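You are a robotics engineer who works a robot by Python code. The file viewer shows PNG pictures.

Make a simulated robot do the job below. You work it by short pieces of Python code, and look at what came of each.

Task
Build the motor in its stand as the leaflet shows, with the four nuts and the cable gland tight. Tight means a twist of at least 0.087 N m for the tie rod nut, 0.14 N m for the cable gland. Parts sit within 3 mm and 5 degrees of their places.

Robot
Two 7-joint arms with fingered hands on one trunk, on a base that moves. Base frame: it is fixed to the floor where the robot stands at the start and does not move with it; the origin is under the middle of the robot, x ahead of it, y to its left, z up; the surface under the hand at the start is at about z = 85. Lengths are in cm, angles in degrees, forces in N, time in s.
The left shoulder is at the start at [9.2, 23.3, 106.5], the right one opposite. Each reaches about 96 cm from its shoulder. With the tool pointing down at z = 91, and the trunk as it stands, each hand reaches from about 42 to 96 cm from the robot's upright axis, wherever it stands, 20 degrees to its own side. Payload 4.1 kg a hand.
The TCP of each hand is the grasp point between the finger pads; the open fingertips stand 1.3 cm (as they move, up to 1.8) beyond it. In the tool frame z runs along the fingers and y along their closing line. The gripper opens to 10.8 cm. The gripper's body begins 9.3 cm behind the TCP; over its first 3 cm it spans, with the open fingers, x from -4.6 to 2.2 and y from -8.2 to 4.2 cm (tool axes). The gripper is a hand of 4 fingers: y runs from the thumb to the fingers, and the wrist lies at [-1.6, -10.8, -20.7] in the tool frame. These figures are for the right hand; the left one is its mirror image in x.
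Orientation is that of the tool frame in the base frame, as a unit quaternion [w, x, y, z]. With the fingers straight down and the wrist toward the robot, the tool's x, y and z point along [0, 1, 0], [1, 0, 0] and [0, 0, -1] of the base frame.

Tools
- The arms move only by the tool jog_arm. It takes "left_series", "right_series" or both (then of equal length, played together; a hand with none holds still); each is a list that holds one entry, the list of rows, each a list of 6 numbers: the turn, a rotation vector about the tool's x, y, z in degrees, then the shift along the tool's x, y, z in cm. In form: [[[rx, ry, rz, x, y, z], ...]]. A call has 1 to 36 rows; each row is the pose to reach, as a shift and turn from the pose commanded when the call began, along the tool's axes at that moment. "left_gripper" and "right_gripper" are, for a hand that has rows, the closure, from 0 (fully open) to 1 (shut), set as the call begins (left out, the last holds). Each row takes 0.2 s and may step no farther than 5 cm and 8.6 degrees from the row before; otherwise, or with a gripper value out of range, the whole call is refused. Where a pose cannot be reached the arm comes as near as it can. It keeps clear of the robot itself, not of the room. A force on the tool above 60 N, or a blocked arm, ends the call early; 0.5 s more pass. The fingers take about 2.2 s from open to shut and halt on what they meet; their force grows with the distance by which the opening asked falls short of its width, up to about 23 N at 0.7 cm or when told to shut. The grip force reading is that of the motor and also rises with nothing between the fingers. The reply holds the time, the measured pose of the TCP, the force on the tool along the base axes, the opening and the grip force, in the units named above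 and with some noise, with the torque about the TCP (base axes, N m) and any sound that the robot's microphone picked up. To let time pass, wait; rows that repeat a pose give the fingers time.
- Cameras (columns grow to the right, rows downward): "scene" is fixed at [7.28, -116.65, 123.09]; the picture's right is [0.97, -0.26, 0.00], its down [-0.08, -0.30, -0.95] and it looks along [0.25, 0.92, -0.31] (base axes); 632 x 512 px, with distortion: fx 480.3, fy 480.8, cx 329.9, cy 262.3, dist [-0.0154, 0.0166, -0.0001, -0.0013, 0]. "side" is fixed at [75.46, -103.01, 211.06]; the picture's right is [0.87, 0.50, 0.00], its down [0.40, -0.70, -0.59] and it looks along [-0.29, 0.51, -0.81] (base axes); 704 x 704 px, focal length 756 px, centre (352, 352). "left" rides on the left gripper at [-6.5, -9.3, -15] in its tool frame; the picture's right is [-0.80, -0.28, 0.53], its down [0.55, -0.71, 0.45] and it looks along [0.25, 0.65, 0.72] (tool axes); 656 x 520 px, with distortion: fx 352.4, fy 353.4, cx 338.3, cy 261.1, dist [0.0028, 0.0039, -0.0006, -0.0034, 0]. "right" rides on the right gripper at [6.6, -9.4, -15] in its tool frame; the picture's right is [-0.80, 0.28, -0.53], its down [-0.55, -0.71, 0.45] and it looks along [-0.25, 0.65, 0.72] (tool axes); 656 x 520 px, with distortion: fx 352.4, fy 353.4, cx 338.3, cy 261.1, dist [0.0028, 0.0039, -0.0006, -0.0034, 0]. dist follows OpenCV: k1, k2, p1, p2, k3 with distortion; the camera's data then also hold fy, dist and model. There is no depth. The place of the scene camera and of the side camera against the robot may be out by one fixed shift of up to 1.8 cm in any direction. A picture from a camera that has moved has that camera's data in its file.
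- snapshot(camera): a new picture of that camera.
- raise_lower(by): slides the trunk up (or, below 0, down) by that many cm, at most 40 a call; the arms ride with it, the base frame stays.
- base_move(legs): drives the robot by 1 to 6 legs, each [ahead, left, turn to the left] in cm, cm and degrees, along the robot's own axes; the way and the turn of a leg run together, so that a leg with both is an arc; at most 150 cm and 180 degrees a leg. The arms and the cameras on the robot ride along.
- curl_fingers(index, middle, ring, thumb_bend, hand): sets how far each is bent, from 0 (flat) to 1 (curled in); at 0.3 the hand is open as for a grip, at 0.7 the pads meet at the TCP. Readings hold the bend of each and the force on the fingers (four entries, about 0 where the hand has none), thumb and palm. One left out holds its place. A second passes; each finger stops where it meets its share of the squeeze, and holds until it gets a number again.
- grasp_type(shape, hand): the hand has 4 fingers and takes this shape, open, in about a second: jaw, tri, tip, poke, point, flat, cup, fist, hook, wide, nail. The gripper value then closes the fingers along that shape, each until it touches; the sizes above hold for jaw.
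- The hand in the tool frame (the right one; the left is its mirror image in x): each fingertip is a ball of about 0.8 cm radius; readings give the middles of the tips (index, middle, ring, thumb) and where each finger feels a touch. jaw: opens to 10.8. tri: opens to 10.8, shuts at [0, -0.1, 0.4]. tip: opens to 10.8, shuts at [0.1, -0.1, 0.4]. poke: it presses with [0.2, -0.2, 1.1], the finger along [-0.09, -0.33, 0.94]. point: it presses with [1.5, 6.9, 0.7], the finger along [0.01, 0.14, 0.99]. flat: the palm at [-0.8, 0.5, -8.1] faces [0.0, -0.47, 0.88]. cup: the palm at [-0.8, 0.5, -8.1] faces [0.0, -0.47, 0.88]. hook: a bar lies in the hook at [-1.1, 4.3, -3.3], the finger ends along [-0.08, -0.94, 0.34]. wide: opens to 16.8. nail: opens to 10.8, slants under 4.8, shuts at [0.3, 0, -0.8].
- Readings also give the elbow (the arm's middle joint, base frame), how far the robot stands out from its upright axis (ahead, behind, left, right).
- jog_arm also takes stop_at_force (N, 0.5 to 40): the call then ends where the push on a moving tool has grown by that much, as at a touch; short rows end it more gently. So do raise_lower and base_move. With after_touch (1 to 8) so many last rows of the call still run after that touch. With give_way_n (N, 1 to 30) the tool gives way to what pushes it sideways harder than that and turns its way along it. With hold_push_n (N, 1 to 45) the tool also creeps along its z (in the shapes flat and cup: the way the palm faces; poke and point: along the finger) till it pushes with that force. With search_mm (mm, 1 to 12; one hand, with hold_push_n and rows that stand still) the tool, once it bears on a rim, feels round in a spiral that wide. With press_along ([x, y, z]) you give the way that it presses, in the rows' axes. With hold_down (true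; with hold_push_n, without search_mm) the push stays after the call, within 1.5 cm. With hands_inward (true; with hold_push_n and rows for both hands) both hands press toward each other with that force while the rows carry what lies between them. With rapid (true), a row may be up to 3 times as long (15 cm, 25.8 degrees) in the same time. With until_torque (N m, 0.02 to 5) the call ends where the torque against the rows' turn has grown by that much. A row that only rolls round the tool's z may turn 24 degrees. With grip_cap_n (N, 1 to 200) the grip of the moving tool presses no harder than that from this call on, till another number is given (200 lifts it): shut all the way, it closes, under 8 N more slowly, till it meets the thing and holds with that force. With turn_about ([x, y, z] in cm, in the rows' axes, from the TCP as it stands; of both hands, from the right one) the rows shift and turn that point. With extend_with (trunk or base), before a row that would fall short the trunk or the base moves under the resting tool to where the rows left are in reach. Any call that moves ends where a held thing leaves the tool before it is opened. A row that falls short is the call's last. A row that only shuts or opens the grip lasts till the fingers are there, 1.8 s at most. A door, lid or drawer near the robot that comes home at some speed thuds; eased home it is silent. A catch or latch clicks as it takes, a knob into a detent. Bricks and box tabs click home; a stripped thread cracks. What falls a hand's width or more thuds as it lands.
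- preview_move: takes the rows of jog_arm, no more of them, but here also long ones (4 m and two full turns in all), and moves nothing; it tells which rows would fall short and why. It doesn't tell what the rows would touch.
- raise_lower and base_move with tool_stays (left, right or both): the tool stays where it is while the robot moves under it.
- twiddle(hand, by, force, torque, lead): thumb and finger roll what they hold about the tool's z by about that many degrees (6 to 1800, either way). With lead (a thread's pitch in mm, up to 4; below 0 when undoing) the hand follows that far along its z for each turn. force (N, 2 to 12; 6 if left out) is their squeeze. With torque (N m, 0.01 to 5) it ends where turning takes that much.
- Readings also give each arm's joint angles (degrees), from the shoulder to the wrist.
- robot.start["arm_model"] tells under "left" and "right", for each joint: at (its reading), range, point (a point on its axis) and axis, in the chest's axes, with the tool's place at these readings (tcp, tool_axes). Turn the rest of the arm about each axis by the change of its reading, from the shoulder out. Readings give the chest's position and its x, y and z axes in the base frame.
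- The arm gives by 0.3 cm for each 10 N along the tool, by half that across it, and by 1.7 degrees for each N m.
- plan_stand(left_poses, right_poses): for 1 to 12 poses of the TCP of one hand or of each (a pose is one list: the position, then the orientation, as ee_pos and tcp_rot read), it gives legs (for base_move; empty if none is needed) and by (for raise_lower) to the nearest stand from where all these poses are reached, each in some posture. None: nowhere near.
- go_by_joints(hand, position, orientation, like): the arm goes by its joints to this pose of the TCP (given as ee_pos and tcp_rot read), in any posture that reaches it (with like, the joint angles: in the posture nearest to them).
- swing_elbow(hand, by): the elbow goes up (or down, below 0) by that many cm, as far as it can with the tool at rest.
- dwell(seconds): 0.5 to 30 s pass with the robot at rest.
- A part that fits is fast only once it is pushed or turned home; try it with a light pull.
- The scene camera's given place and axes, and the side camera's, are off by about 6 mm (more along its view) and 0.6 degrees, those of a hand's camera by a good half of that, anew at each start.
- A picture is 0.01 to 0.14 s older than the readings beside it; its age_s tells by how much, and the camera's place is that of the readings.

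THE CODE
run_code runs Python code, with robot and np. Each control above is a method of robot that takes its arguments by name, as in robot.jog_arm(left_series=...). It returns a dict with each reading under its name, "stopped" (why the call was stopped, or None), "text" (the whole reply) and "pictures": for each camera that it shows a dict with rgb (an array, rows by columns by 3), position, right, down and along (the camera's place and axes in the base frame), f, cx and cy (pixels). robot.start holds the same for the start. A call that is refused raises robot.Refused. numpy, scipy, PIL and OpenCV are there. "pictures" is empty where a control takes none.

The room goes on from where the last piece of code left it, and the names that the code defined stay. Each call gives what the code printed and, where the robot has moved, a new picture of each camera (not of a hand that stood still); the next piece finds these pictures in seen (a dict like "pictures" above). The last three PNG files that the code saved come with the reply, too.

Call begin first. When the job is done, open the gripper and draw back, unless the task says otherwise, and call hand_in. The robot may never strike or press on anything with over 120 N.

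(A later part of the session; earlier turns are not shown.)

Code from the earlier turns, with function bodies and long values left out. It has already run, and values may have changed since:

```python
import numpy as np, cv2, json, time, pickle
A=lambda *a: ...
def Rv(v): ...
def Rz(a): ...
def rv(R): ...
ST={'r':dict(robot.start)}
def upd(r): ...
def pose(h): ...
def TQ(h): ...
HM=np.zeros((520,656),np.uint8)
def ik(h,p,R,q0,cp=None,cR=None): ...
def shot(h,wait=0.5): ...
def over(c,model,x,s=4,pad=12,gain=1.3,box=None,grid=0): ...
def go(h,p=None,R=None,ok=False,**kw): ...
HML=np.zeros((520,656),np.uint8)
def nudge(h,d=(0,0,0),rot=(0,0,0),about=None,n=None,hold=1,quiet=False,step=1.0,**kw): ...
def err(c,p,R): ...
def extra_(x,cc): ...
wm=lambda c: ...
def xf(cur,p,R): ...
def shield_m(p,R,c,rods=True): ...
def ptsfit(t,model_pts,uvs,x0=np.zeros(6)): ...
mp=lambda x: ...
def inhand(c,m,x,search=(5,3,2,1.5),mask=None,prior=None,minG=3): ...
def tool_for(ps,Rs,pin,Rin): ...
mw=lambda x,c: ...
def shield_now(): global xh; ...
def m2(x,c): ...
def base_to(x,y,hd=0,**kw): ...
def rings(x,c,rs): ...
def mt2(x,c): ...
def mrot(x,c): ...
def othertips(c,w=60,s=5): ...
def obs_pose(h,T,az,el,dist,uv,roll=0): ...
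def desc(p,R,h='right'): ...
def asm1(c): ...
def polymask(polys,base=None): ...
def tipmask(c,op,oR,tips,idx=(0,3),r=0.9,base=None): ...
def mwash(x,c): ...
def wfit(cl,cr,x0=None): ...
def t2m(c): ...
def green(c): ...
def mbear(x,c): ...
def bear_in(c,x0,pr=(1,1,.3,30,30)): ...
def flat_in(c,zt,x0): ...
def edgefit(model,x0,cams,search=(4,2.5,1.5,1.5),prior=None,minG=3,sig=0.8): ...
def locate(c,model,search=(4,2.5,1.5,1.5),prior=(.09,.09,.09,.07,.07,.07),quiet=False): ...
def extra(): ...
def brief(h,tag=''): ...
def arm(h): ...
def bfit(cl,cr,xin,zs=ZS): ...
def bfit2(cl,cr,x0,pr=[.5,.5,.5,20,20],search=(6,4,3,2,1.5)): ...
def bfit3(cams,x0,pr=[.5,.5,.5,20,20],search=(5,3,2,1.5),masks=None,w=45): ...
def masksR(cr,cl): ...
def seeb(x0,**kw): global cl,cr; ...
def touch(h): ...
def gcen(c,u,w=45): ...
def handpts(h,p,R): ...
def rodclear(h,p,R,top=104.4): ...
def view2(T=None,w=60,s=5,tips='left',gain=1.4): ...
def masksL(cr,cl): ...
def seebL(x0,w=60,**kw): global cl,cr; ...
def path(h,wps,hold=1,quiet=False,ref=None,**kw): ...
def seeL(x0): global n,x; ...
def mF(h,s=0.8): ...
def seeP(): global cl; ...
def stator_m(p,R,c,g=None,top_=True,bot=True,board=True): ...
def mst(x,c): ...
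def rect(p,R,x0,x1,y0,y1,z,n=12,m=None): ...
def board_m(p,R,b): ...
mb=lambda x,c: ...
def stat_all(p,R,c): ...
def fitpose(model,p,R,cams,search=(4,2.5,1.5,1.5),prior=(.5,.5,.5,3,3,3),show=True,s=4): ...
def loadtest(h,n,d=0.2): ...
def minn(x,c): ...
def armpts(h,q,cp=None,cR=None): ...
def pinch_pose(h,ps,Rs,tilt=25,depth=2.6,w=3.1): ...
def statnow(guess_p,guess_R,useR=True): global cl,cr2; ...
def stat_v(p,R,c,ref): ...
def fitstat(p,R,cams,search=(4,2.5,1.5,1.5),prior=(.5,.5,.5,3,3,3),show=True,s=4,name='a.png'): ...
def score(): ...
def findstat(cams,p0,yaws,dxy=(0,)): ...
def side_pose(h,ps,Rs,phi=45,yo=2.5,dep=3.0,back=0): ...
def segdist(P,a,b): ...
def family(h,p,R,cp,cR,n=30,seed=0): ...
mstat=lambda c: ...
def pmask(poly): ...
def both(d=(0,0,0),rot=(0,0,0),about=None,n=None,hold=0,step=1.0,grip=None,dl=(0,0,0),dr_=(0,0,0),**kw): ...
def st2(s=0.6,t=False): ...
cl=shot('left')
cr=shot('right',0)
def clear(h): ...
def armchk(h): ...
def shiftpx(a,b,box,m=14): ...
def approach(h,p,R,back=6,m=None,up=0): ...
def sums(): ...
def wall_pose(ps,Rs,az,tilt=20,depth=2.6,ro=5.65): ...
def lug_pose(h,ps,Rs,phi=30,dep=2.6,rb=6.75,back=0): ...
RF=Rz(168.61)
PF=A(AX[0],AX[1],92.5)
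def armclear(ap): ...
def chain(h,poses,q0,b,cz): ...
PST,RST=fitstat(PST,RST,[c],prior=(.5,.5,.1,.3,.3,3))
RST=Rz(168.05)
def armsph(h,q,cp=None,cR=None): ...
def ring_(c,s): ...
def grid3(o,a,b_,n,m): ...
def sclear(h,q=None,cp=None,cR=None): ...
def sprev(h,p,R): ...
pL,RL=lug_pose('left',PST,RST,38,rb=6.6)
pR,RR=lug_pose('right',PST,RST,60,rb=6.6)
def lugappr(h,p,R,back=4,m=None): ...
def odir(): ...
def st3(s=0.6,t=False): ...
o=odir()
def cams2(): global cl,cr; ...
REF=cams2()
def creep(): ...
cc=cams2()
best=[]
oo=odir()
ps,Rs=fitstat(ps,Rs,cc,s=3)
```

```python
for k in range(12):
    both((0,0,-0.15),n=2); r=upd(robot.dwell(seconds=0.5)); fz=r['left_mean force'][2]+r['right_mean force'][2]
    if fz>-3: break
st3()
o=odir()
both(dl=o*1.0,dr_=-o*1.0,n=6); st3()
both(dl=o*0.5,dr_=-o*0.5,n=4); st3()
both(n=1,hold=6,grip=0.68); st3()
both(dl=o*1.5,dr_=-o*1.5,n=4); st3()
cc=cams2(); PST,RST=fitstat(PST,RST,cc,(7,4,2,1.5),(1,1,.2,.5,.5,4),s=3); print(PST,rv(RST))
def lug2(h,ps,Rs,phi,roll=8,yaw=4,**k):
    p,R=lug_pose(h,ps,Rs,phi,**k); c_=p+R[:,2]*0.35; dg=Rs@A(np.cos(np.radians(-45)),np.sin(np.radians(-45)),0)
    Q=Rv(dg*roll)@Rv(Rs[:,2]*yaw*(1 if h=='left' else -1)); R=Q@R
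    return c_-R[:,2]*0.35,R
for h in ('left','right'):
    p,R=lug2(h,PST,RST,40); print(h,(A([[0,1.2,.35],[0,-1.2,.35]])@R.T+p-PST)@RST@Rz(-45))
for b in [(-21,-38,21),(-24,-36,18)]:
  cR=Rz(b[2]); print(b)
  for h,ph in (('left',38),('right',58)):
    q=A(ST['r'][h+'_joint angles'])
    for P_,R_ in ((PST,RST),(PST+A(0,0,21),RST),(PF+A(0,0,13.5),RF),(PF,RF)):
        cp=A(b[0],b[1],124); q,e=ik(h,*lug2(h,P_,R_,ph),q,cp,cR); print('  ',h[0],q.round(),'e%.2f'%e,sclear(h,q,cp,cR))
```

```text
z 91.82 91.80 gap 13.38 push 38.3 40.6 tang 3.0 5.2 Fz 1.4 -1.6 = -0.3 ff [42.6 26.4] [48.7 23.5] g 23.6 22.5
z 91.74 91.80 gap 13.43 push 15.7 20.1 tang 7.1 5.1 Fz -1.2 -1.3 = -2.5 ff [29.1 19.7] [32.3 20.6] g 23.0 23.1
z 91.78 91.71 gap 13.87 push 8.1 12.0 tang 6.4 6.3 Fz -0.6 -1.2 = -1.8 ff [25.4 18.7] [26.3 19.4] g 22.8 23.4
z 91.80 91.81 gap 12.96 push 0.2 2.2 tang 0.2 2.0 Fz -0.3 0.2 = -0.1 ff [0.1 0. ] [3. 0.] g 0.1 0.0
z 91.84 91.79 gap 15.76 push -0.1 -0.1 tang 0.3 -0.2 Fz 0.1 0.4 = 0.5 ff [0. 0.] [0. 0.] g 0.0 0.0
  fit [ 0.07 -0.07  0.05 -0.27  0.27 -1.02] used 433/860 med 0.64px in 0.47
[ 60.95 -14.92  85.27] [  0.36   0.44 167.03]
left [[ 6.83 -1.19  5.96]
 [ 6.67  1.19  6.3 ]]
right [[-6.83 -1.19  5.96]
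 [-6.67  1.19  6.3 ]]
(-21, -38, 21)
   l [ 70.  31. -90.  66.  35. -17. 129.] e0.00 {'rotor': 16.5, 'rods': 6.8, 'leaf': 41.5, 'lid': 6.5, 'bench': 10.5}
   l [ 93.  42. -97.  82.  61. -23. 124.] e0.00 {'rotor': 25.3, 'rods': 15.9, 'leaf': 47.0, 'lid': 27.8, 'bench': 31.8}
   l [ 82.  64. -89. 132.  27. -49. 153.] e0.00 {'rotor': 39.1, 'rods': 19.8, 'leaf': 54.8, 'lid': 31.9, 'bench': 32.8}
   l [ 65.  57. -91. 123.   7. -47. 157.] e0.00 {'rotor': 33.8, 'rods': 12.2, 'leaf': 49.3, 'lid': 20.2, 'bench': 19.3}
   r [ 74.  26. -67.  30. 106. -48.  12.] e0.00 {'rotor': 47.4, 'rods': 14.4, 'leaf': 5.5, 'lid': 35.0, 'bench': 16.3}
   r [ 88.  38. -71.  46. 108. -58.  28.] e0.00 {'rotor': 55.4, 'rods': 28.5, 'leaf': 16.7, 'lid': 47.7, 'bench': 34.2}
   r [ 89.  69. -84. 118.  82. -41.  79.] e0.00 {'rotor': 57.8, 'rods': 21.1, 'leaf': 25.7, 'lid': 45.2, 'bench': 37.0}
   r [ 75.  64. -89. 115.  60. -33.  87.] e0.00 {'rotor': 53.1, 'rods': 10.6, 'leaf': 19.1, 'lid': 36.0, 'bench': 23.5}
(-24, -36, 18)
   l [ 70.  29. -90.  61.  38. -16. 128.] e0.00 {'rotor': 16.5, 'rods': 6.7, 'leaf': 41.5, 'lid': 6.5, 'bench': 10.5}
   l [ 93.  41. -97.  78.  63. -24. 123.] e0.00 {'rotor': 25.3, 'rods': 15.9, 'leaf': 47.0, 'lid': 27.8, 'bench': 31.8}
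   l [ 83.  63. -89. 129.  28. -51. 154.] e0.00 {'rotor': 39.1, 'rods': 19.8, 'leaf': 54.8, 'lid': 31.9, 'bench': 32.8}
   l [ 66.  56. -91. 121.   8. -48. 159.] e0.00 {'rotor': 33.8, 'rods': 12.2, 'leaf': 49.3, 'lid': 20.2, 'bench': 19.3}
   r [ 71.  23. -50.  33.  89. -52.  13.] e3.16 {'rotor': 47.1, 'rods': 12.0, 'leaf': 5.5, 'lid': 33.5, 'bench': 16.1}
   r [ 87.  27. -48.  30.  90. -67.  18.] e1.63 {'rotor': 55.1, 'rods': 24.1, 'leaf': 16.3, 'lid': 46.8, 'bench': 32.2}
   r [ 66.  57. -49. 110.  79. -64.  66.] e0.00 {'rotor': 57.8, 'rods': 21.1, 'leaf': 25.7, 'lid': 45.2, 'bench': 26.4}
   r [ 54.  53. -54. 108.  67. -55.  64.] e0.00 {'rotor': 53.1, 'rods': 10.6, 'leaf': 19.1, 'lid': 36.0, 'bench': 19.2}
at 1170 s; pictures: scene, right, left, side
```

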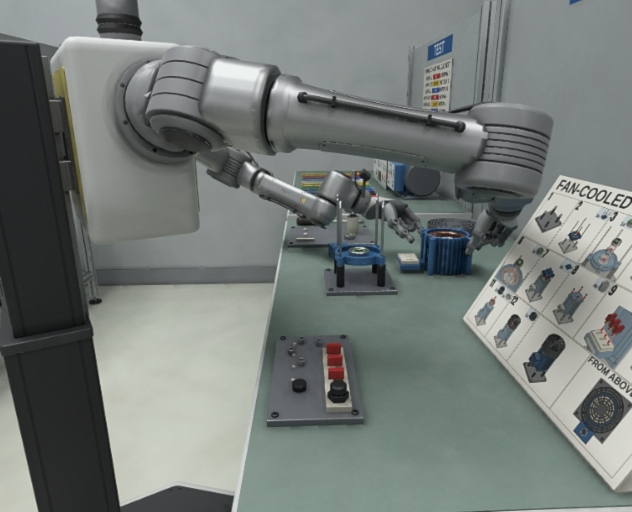

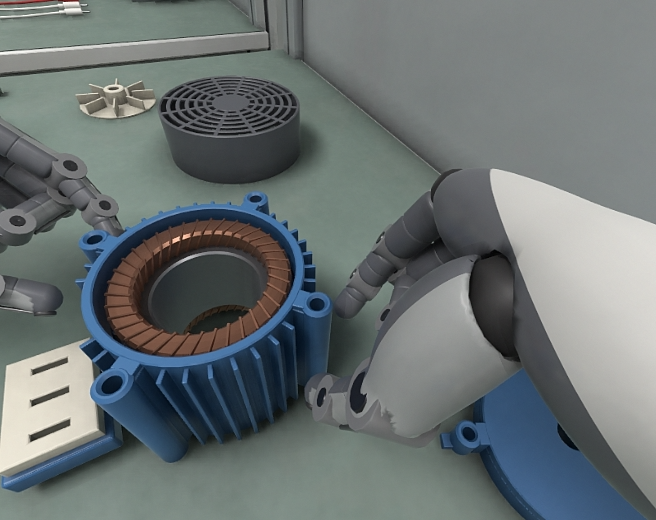

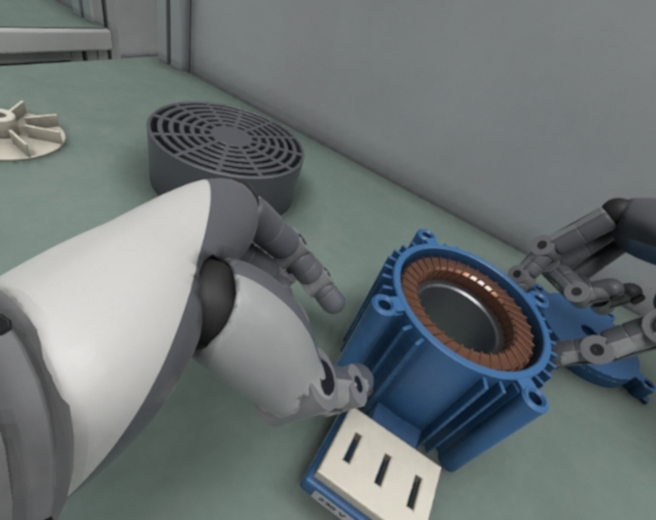

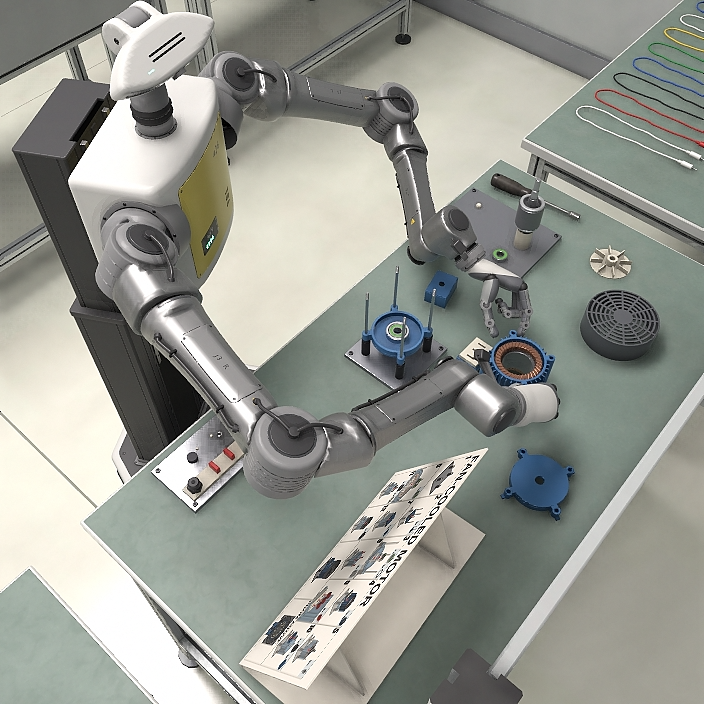

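```python
PST,RST=fitstat(PST,RST,[cr],(4,2,1.5),(1,1,.2,.3,.3,4),s=3); print(PST,rv(RST)); PST[2]=85.22; RST=Rz(rv(RST)[2])
pL,RL=lug2('left',PST,RST,36,roll=9,dep=2.4,rb=6.5); pR,RR=lug2('right',PST,RST,57,roll=9,dep=2.4,rb=6.5)
sprev('left',pL,RL); sprev('right',pR,RR)
def lugappr(h,p,R,back=1.5):
    ob=odir()*(1 if h=='left' else -1); pa=p+ob*back
    go(h,pa,R,quiet=True,stop_at_force=5,step=1,astep=3)
    c=shot(h); c['mask']=HML if h=='left' else HM; dp,dr=err(locate(c,mstat),pa,R); print('  corr',dp,dr); nudge(h,dp,dr,quiet=True)
    nudge(h,-ob*back,step=0.4,stop_at_force=4); print(sclear(h))
lugappr('left',pL,RL); lugappr('right',pR,RR)
both(n=1,hold=10,grip=1.0,grip_cap_n=200); st3(t=True)
o=odir()
for k in range(14):
    both(dl=-o*0.2,dr_=o*0.2,n=2); fl,fr=st3(0.5)
    if (fl@o-fr@o)/2>41: break
touch('left'); touch('right')
```

```text
fit [-0.01 -0.01  0.01  0.01 -0.03 -0.04] used 256/430 med 0.51px in 0.54
[ 60.94 -14.93  85.28] [  0.32   0.41 166.99]
   left q [ 56.  42. -77. 101.  13. -41. 141.] e0.00 {'rotor': 16.4, 'rods': 8.1, 'leaf': 41.4, 'lid': 5.6, 'bench': 9.6}
   right q [ 68.  53. -76.  90.  84. -36.  53.] e0.00 {'rotor': 48.7, 'rods': 13.9, 'leaf': 6.4, 'lid': 34.1, 'bench': 16.4}
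  locate l [ 0.06 -0.06 -0.02  0.08  0.03 -0.01] used 211/430 med 0.71px in 0.35
  corr [0.3  0.11 0.09] [0.11 0.   0.32]
[l] t=1174 p=[57.57 -9.24 91.82] yaw=36.2 tilt=53.9 F=[-0.3 -0.3 -0.8] T=[-0.02  0.03 -0.03] w=3.55 g=0.0 ff=[0.0, 0.0, 0.2, 0.0, 0.1, 0.0]  
{'rotor': 16.6, 'rods': 8.2, 'leaf': 41.4, 'lid': 5.6, 'bench': 9.6}
  locate r [ 0.05  0.02 -0.09  0.08  0.02  0.02] used 205/430 med 0.80px in 0.33
  corr [-0.08  0.05 -0.02] [-0.14  0.19 -0.  ]
[r] t=1177 p=[ 64.58 -20.5   91.99] yaw=27.9 tilt=33.2 F=[-0.2  0.1 -0.4] T=[-0.04  0.02 -0.01] w=3.59 g=0.0 ff=[0.0, 0.0, 0.0, 0.1, 0.0, 0.0]  
{'rotor': 48.6, 'rods': 13.6, 'leaf': 6.7, 'lid': 34.0, 'bench': 16.7}
z 91.73 91.75 gap 14.02 push 6.4 9.9 tang -1.4 -2.0 Fz 0.2 -0.2 = 0.0 ff [17.8 19.4] [19.8 20.8] g 22.6 23.2
  touch [' [[-0.06, 0.93, 0.4], -, -, [-0.3, -0.34, 0.42]]'] tips [[-0.13, 1.23, 0.29], [-0.08, -0.73, 0.14]]
  touch [' [[0.57, 1.24, 0.57], -, -, [0.42, -0.14, 0.25]]'] tips [[0.38, 1.79, 0.37], [0.25, -0.56, 0.22]]
z 91.71 91.77 gap 13.90 push 11.7 13.4 tang -3.5 -0.6 Fz 0.1 -0.1 = -0.1 ff [18.6 22.5] [20.6 22.4] g 22.9 23.1
z 91.74 91.77 gap 13.84 push 15.0 16.6 tang -4.5 -1.9 Fz -0.0 -0.3 = -0.3 ff [18.9 23.5] [20.6 23.6] g 23.0 23.1
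z 91.73 91.80 gap 13.73 push 18.5 20.5 tang -5.7 -1.9 Fz 0.0 0.2 = 0.3 ff [19.5 25.3] [22.2 25.8] g 23.0 22.9
z 91.73 91.81 gap 13.77 push 23.4 24.0 tang -5.8 -1.9 Fz -0.2 -0.0 = -0.3 ff [20.6 28.8] [22.8 26.7] g 23.2 22.9
z 91.73 91.89 gap 13.68 push 27.6 28.1 tang -6.9 -1.4 Fz -0.3 -0.1 = -0.3 ff [20.2 32.4] [24.5 26.8] g 22.7 22.9
z 91.73 91.90 gap 13.63 push 32.4 31.4 tang -7.0 -0.8 Fz 0.0 0.1 = 0.1 ff [20.9 37.1] [25.4 28.4] g 23.1 23.1
z 91.73 91.91 gap 13.60 push 36.2 35.4 tang -7.9 -0.6 Fz -0.4 0.1 = -0.2 ff [20.8 40.8] [25.6 31.4] g 22.9 22.8
z 91.76 91.82 gap 13.60 push 43.6 40.9 tang -9.2 -1.1 Fz -0.1 -0.1 = -0.2 ff [20.4 49.2] [26.  36.9] g 22.8 23.0
  touch [' [[-0.07, 0.97, 0.4], -, -, [-0.39, -0.81, 0.69]]'] tips [[-0.13, 1.23, 0.29], [-0.1, -0.95, 0.19]]
  touch [' [[0.37, 1.36, 0.53], -, -, [0.42, -0.5, 0.6]]'] tips [[0.24, 1.6, 0.42], [0.12, -0.68, 0.32]]
at 1193 s; pictures: scene, right, left, side, a.png
```

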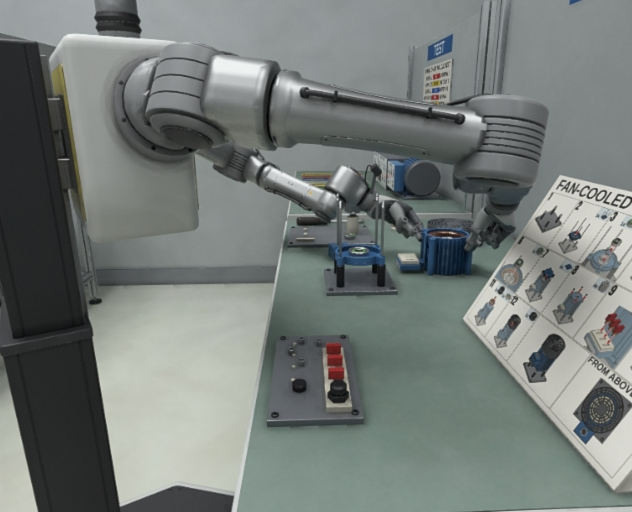

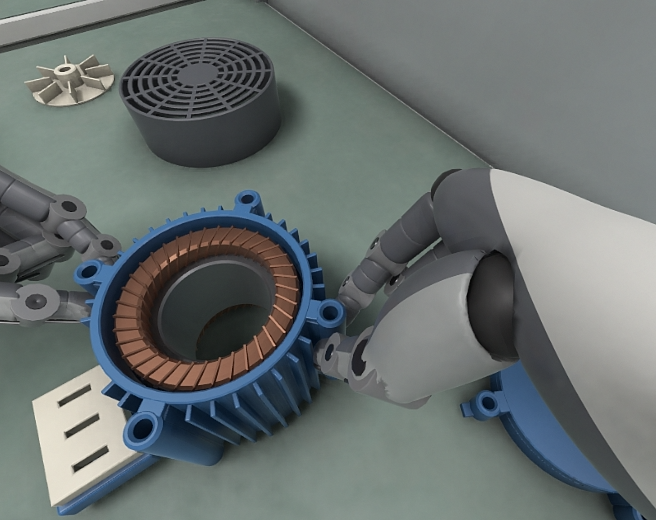

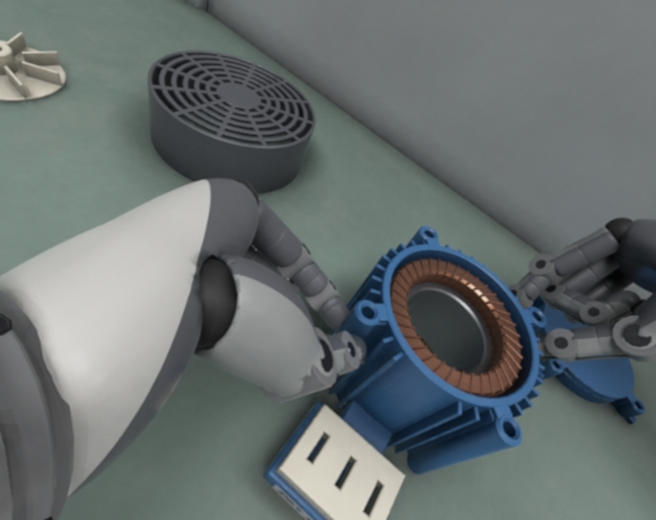

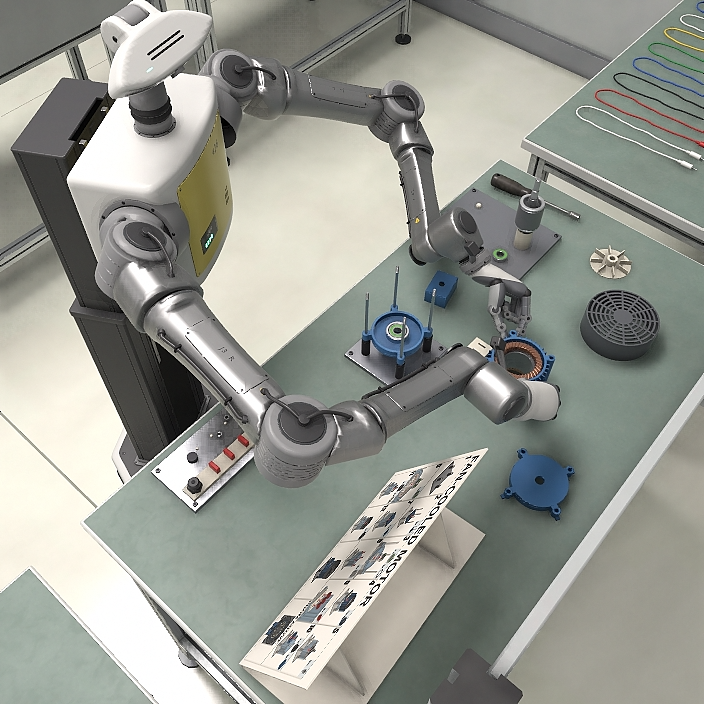

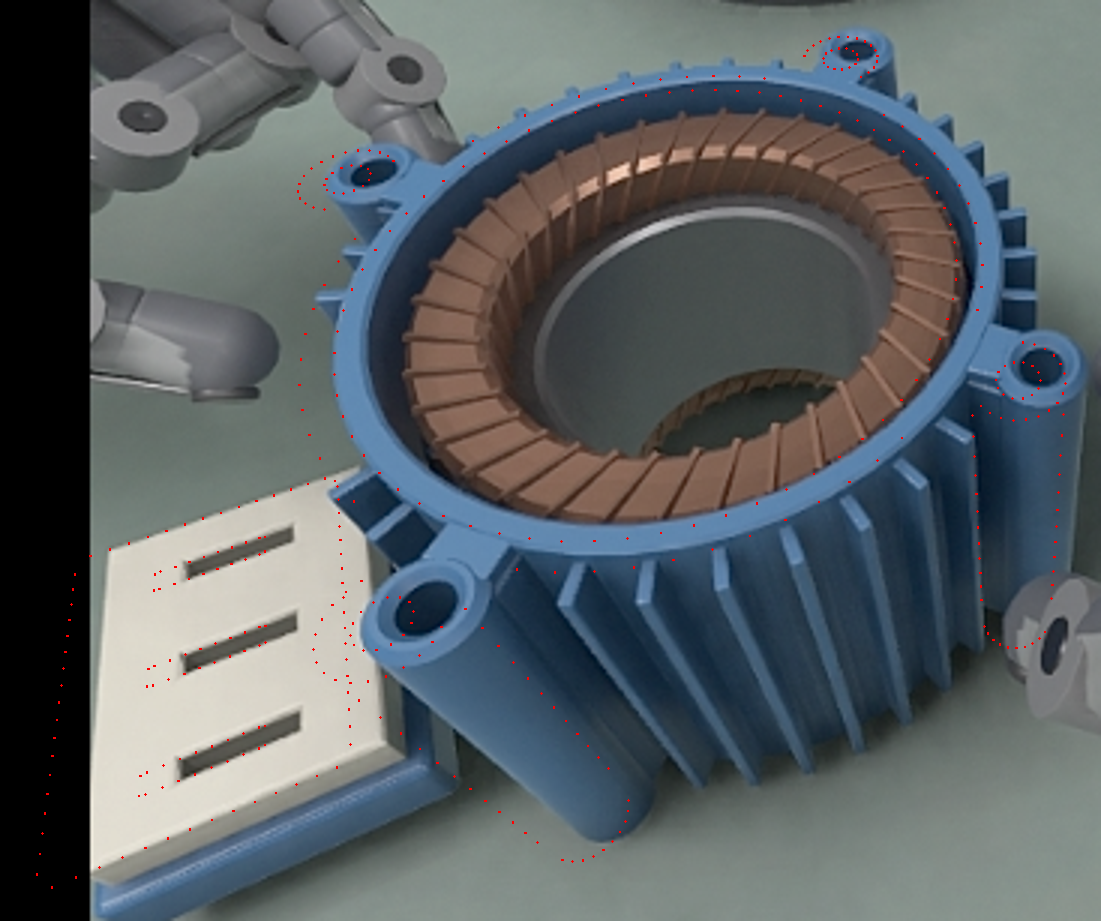

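```python
def sfit(c,p0,R0,d=0.6,prior=(1,1,1,4,4,4),show=False,name='a.png'):
    best=[]
    for off in ([(0,0,0)]+([(d,0,0),(-d,0,0),(0,d,0),(0,-d,0),(0,0,d),(0,0,-d)] if d else [])):
        a,b_=fitstat(A(p0)+A(off),R0,[c],(8,5,3,1.5),prior,show=False); best.append((score(),a,b_))
    _,a,b_=max(best,key=lambda a:a[0]); a,b_=fitstat(a,b_,[c],(3,1.5,1.5),prior,show=False)
    print('  sfit',c['hand'][0],a,'rot',rv(b_@RF.T),ST['inf'])
    if show: over(c,lambda x,cc:stat_v(a,b_,cc,(a,b_)),np.zeros(6),3).save(name)
    return a,b_
cc=cams2()
FIT={}
for c in cc: FIT[c['hand']]=sfit(c,PST+A(0.6,0,0),RST)
PST,RST=FIT['right']
tg=A(o[1],-o[0],0)
both(dl=-tg*0.25,n=2); st3()
REF=cams2()
for k in range(10):
    both((0,0,0.15),n=2); fl,fr=st3(0.5); creep()
upd(robot.dwell(seconds=0.5)); touch('left'); touch('right')
for c in cams2(): FIT[c['hand']]=sfit(c,PST+A(0,0,.5),RST,show=True,name=c['hand']+'.png')
```

```text
sfit l [ 61.57 -14.73  85.37] rot [ 0.12 -0.25 -0.82] used 312/430 med 0.35px in 0.76
  sfit r [ 61.56 -14.84  85.24] rot [ 0.08 -0.07 -1.25] used 398/430 med 0.25px in 0.83
z 91.75 91.82 gap 13.60 push 40.7 40.9 tang -4.1 -1.9 Fz -0.1 0.1 = -0.0 ff [23.8 42.9] [25.4 37.3] g 22.9 23.1
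z 91.76 91.83 gap 13.60 push 40.8 40.6 tang -3.0 -0.5 Fz -1.8 -2.1 = -3.9 ff [23.8 43.2] [26.1 35.6] g 23.0 22.5
   creep px L [-0.03 -0.12] R [ 0.14 -0.11]
z 91.77 91.85 gap 13.58 push 40.6 40.0 tang -3.2 0.3 Fz -5.7 -5.2 = -10.8 ff [24.  42.9] [25.8 35.1] g 22.7 22.2
   creep px L [-0.22 -0.02] R [0.33 0.16]
z 91.78 91.83 gap 13.57 push 40.9 40.1 tang -3.1 -0.4 Fz -7.4 -7.1 = -14.5 ff [23.8 43.2] [24.7 35.6] g 22.4 23.1
   creep px L [-0.45  0.07] R [0.53 0.69]
z 91.80 91.85 gap 13.56 push 41.0 40.1 tang -4.2 0.5 Fz -9.3 -9.0 = -18.4 ff [23.2 43.6] [24.8 35.1] g 23.2 23.5
   creep px L [-0.7   0.15] R [0.76 0.75]
z 91.90 92.02 gap 13.48 push 39.9 38.9 tang -2.6 0.2 Fz -12.1 -9.9 = -22.0 ff [23.1 41.8] [24.7 34.8] g 22.5 22.8
   creep px L [-1.14  0.1 ] R [1.03 0.93]
z 91.91 92.13 gap 13.56 push 40.7 39.5 tang -2.8 1.9 Fz -13.6 -12.6 = -26.2 ff [23.3 42.4] [25.9 32.7] g 22.9 22.9
   creep px L [-2.08 -1.23] R [0.99 0.11]
z 91.96 92.31 gap 13.61 push 39.2 39.6 tang -1.1 1.3 Fz -14.2 -12.2 = -26.4 ff [22.8 42.8] [25.2 33.2] g 23.2 23.4
   creep px L [-2.58 -2.05] R [ 1.06 -0.1 ]
z 92.15 92.43 gap 13.52 push 38.3 38.3 tang -1.5 1.1 Fz -15.4 -12.6 = -27.9 ff [22.3 41.7] [25.6 32.3] g 22.8 23.2
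   creep px L [-3.03 -2.68] R [ 1.39 -0.78]
z 92.19 92.59 gap 13.60 push 39.2 39.3 tang -0.7 0.9 Fz -16.0 -12.5 = -28.5 ff [22.6 41.8] [25.2 33.5] g 22.6 22.6
   creep px L [-3.64 -3.13] R [ 0.85 -0.99]
z 92.18 92.85 gap 13.64 push 38.8 38.6 tang -1.4 1.5 Fz -15.7 -12.5 = -28.3 ff [22.3 41.3] [25.5 32.5] g 23.1 23.2
   creep px L [-3.72 -3.09] R [ 0.77 -1.1 ]
  touch [' [[-0.05, 1.08, 0.52], -, -, [-0.44, -0.65, 0.87]]'] tips [[-0.11, 1.49, 0.33], [-0.06, -0.65, 0.13]]
  touch [' [[0.39, 1.28, 0.57], -, -, [0.37, -0.68, 0.96]]'] tips [[0.2, 1.72, 0.39], [0.12, -0.68, 0.32]]
  sfit l [ 61.7  -14.96  85.98] rot [-3.28  1.09 -1.79] used 308/430 med 0.34px in 0.75
  sfit r [ 61.73 -15.2   85.83] rot [-3.36  1.13 -2.24] used 397/430 med 0.26px in 0.84
at 1209 s; pictures: scene, right, left, side, left.png, right.png
```

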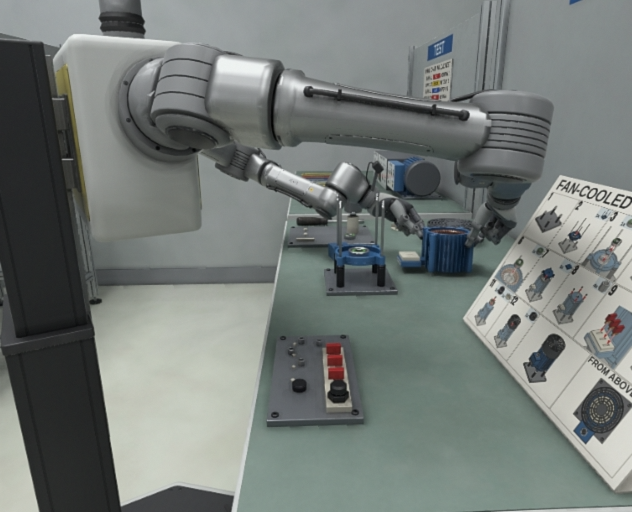

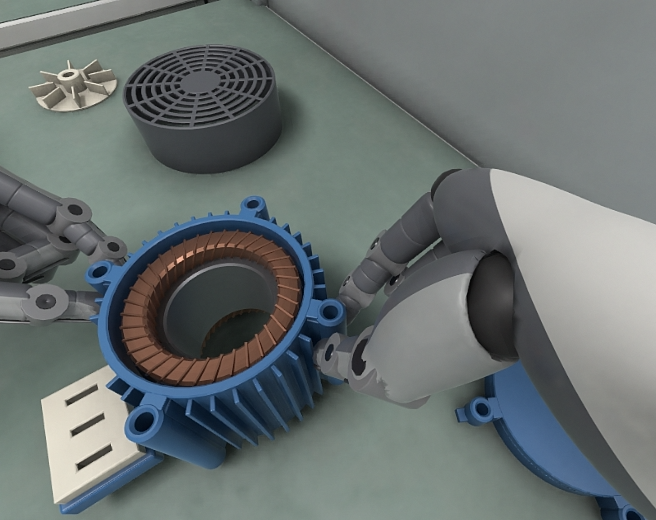

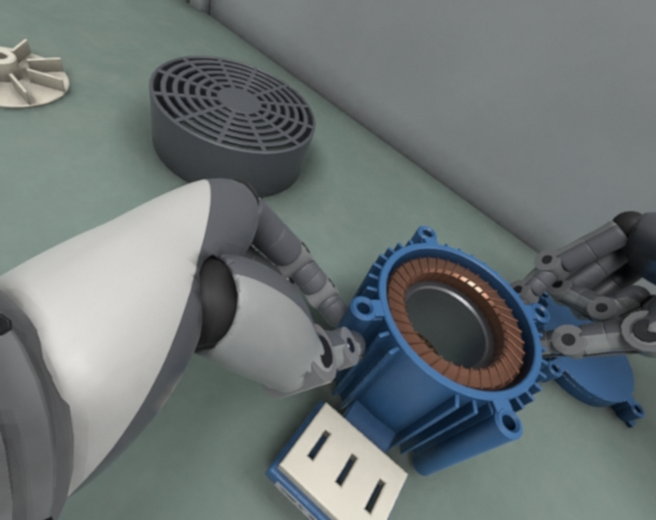

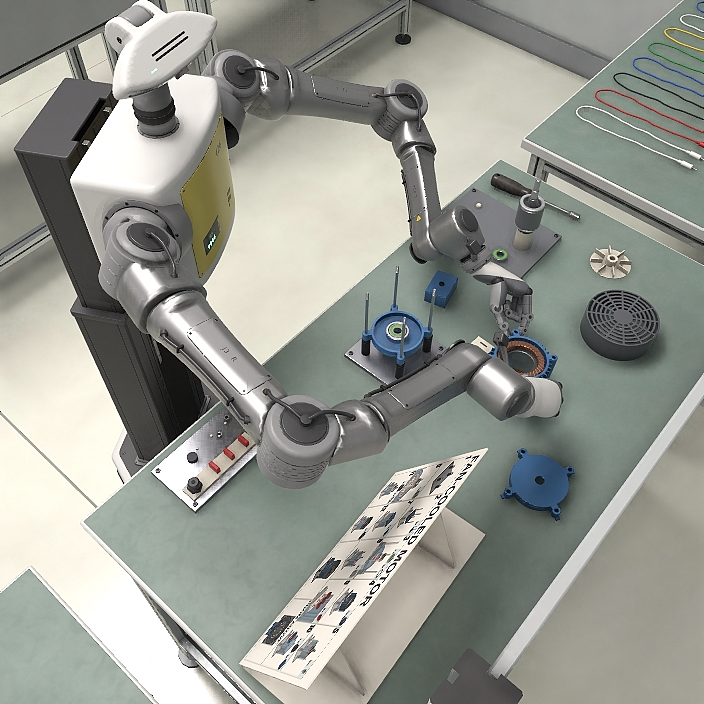

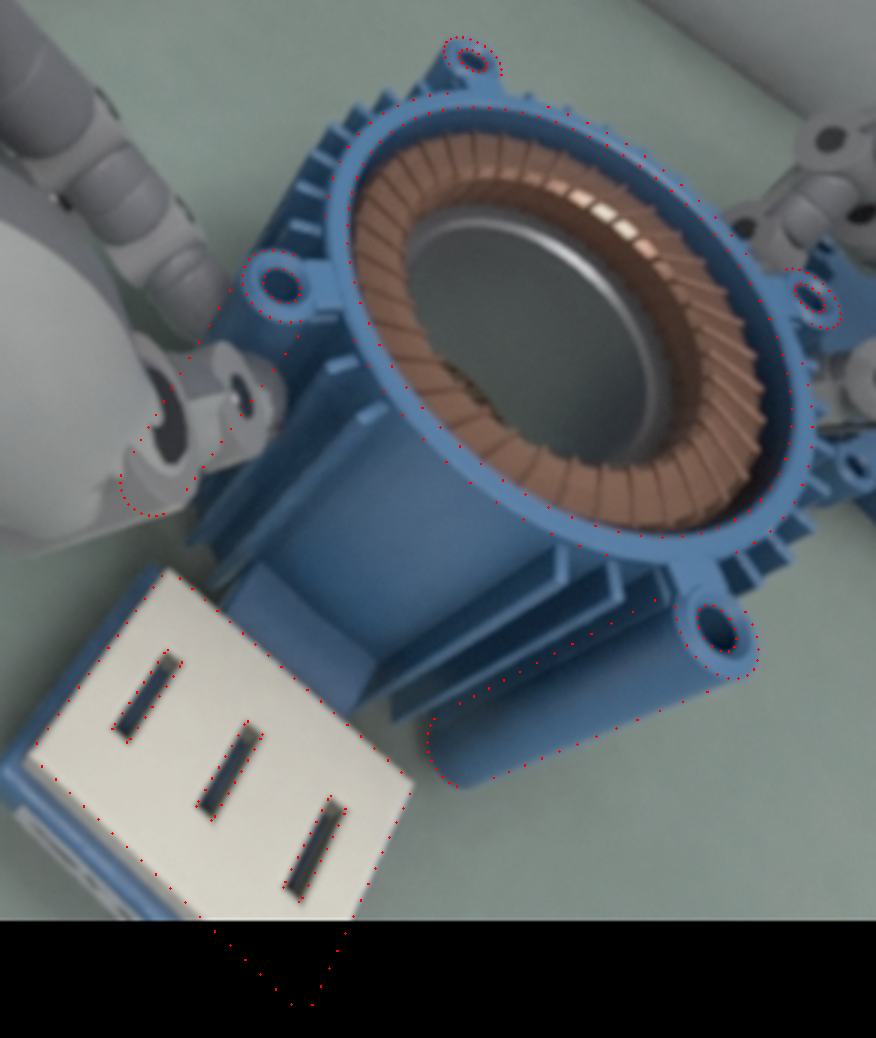

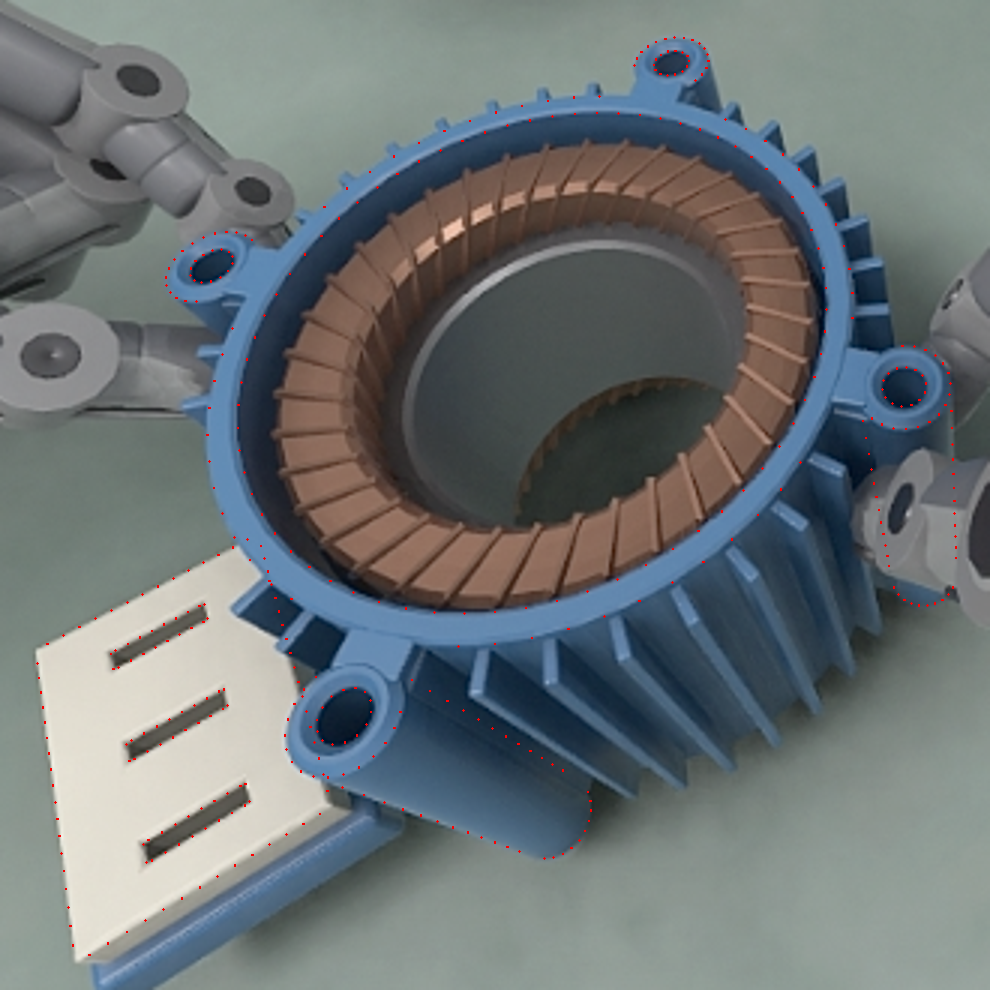

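```python
def sfit2(d=0,show=False):
    cc=cams2()
    for c in cc:
        h=c['hand']; p0=c['tp']+c['tR']@INH[h][0]; R0=c['tR']@INH[h][1]
        FIT[h]=sfit(c,p0,R0,d=d,show=show,name=h+'.png'); new=(c['tR'].T@(FIT[h][0]-c['tp']),c['tR'].T@FIT[h][1])
        lug=lambda a:a[0]+a[1]@(Rz(-45 if h=='left' else 135)@A(6.2,0,6.3))
        print('     slip since ref',h[0],c['tR']@(lug(new)-lug(INH0[h]))); INH[h]=new
INH={c['hand']:(c['tR'].T@(FIT[c['hand']][0]-c['tp']),c['tR'].T@FIT[c['hand']][1]) for c in (cl,cr)}; INH0=dict(INH)
both(rot=(3.3,-1.1,2.0),n=8,dl=-o*0.1,dr_=o*0.1); st3(); sfit2()
REF=cams2()
upd(robot.raise_lower(by=0.5)); print(extra()); st3(); creep()
upd(robot.raise_lower(by=-0.5)); st3(); creep()
upd(robot.base_move(legs=[[-1.5,0.5,0]])); print(ST['r']['robot x, y, heading'],ST['r']['stopped'],extra()); st3(); creep()
sfit2()
```

```text
z 92.68 92.48 gap 13.52 push 41.3 41.4 tang -0.6 0.5 Fz -14.0 -14.4 = -28.4 ff [22.6 42.8] [24.1 38.1] g 23.1 22.8
  sfit l [ 61.57 -14.52  85.91] rot [0.94 1.87 0.26] used 305/430 med 0.30px in 0.75
     slip since ref l [-0.    0.01 -0.02]
  sfit r [ 61.58 -14.66  85.81] rot [ 0.83  1.92 -0.02] used 398/430 med 0.25px in 0.82
     slip since ref r [-0.   -0.01 -0.06]

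z 93.24 92.90 gap 13.57 push 41.7 41.6 tang -0.4 0.9 Fz -14.1 -15.2 = -29.3 ff [22.4 43.2] [24.7 37.9] g 23.3 23.2
   creep px L [0.19 0.01] R [0.39 0.02]
z 92.71 92.35 gap 13.62 push 40.9 41.0 tang -0.3 0.4 Fz -13.8 -14.6 = -28.4 ff [22.2 42.6] [25.4 36.7] g 23.3 22.7
   creep px L [ 0.11 -0.03] R [ 0.33 -0.06]
[-11.04, -30.0, 18.1] None 
z 92.68 92.45 gap 13.58 push 40.6 40.8 tang -1.0 0.4 Fz -13.2 -14.7 = -28.0 ff [22.  42.4] [25.6 36.4] g 22.8 22.9
   creep px L [ 0.1  -0.02] R [ 0.41 -0.07]
  sfit l [ 60.05 -14.59  85.86] rot [ 0.85  2.29 -0.06] used 304/430 med 0.34px in 0.75
     slip since ref l [ 0.01  0.   -0.03]
  sfit r [ 60.07 -14.81  85.82] rot [ 0.74  2.26 -0.36] used 397/430 med 0.25px in 0.83
     slip since ref r [ 0.   -0.02 -0.06]
at 1217 s; pictures: scene, right, left, side
```

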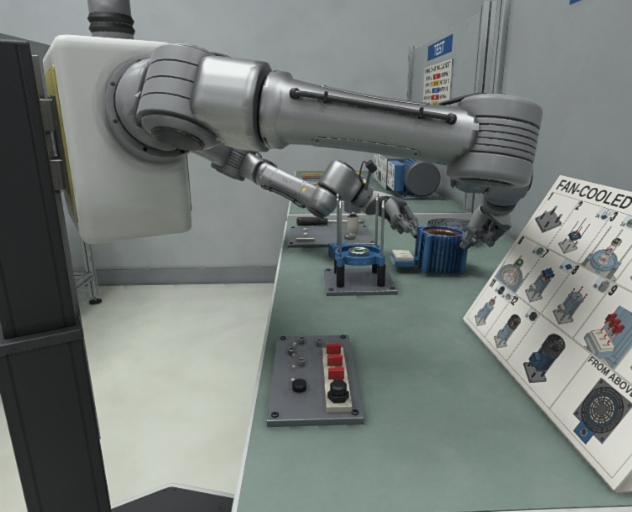

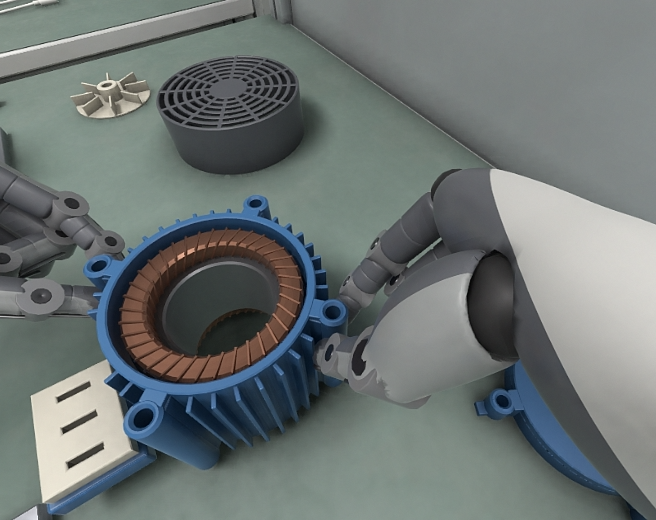

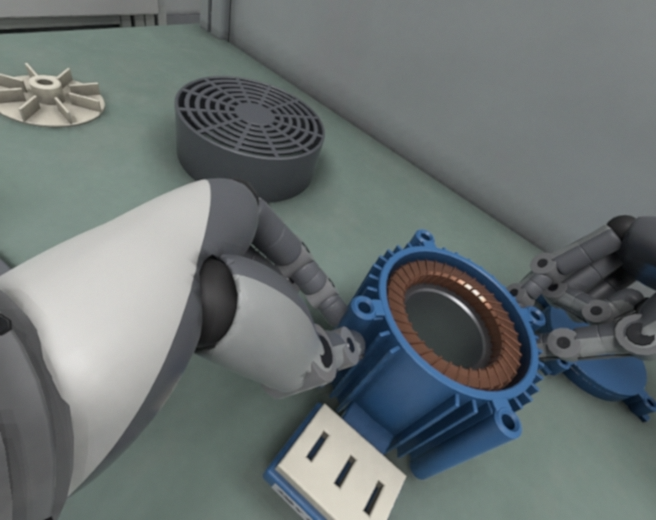

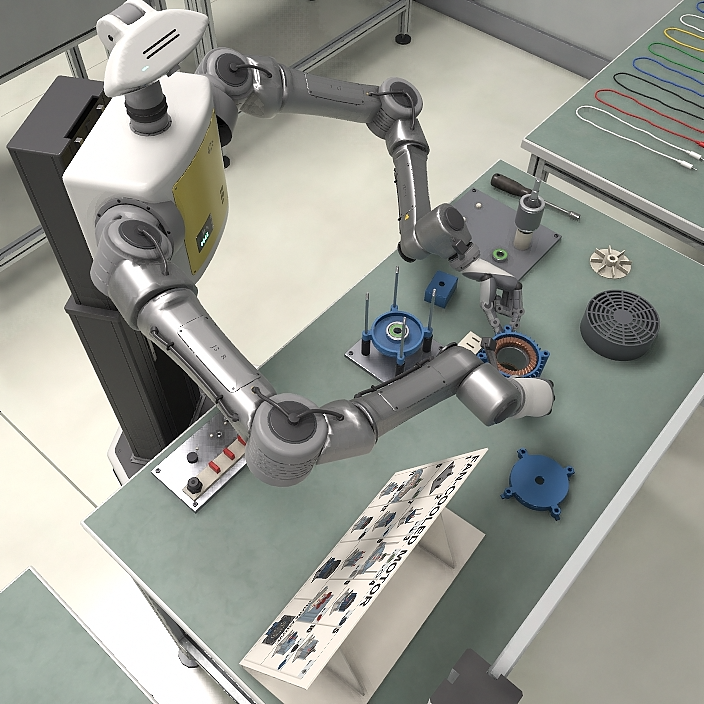

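```python
both((1.2,0,0),rot=(-0.6,-1.8,0),n=6); st3(); REF=cams2(); o=odir(); nb=0
for k in range(5):
    both(dl=o*0.2,dr_=-o*0.2,n=3); nb+=1; fl,fr=st3(1.0); a=cams2()
    s1=shiftpx(REF[0],a[0],(358,290,400,325)); s2=shiftpx(REF[1],a[1],(290,290,335,330)); print('    creep',s1,s2)
    if max(s1[1],s2[1])>2.5 or fl[2]+fr[2]>-25: break
for k in range(10):
    both(dl=-o*0.2,dr_=o*0.2,n=3); fl,fr=st3(0.5)
    if (fl@o-fr@o)/2>42: break
creep(); sfit2()
```

```text
z 92.45 92.53 gap 13.63 push 41.1 41.4 tang -0.9 0.9 Fz -14.8 -13.7 = -28.5 ff [22.3 43.2] [24.9 36.7] g 22.5 23.0
z 92.46 92.46 gap 13.63 push 36.2 36.3 tang -0.5 0.2 Fz -15.0 -13.8 = -28.8 ff [22.2 38.6] [23.5 33.9] g 22.7 23.0
    creep [-0.06  0.12] [-0.14  0.1 ]
z 92.49 92.46 gap 13.64 push 32.7 32.7 tang -0.1 0.2 Fz -14.7 -13.7 = -28.4 ff [21.9 35.7] [22.6 31.2] g 22.8 23.1
    creep [-0.32  0.85] [-0.51  0.27]
z 92.63 92.43 gap 13.61 push 27.3 27.7 tang 0.2 0.1 Fz -13.6 -13.7 = -27.2 ff [21.8 31.6] [21.5 28. ] g 22.9 23.0
    creep [-5.19  6.76] [-2.67  1.11]
z 92.62 92.47 gap 13.52 push 33.4 33.0 tang -0.4 0.1 Fz -13.2 -14.5 = -27.7 ff [22.  37.7] [22.7 31.8] g 22.6 23.2
z 92.53 92.42 gap 13.51 push 36.6 37.2 tang -1.6 0.6 Fz -12.8 -14.5 = -27.3 ff [22.1 40.7] [23.  34.8] g 23.1 22.7
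z 92.53 92.46 gap 13.56 push 42.5 41.5 tang -1.8 1.0 Fz -12.2 -15.4 = -27.7 ff [22.4 45.4] [24.4 38.3] g 23.1 23.0
   creep px L [-5.49  6.36] R [-1.31  0.83]
  sfit l [ 61.53 -14.84  85.53] rot [-1.65 -0.23  0.17] used 302/430 med 0.31px in 0.77
     slip since ref l [ 0.01 -0.01 -0.7 ]
  sfit r [ 61.52 -15.05  85.42] rot [-1.76 -0.28 -0.2 ] used 393/430 med 0.24px in 0.83
     slip since ref r [-0.01 -0.02 -0.15]
at 1231 s; pictures: scene, right, left, side
```

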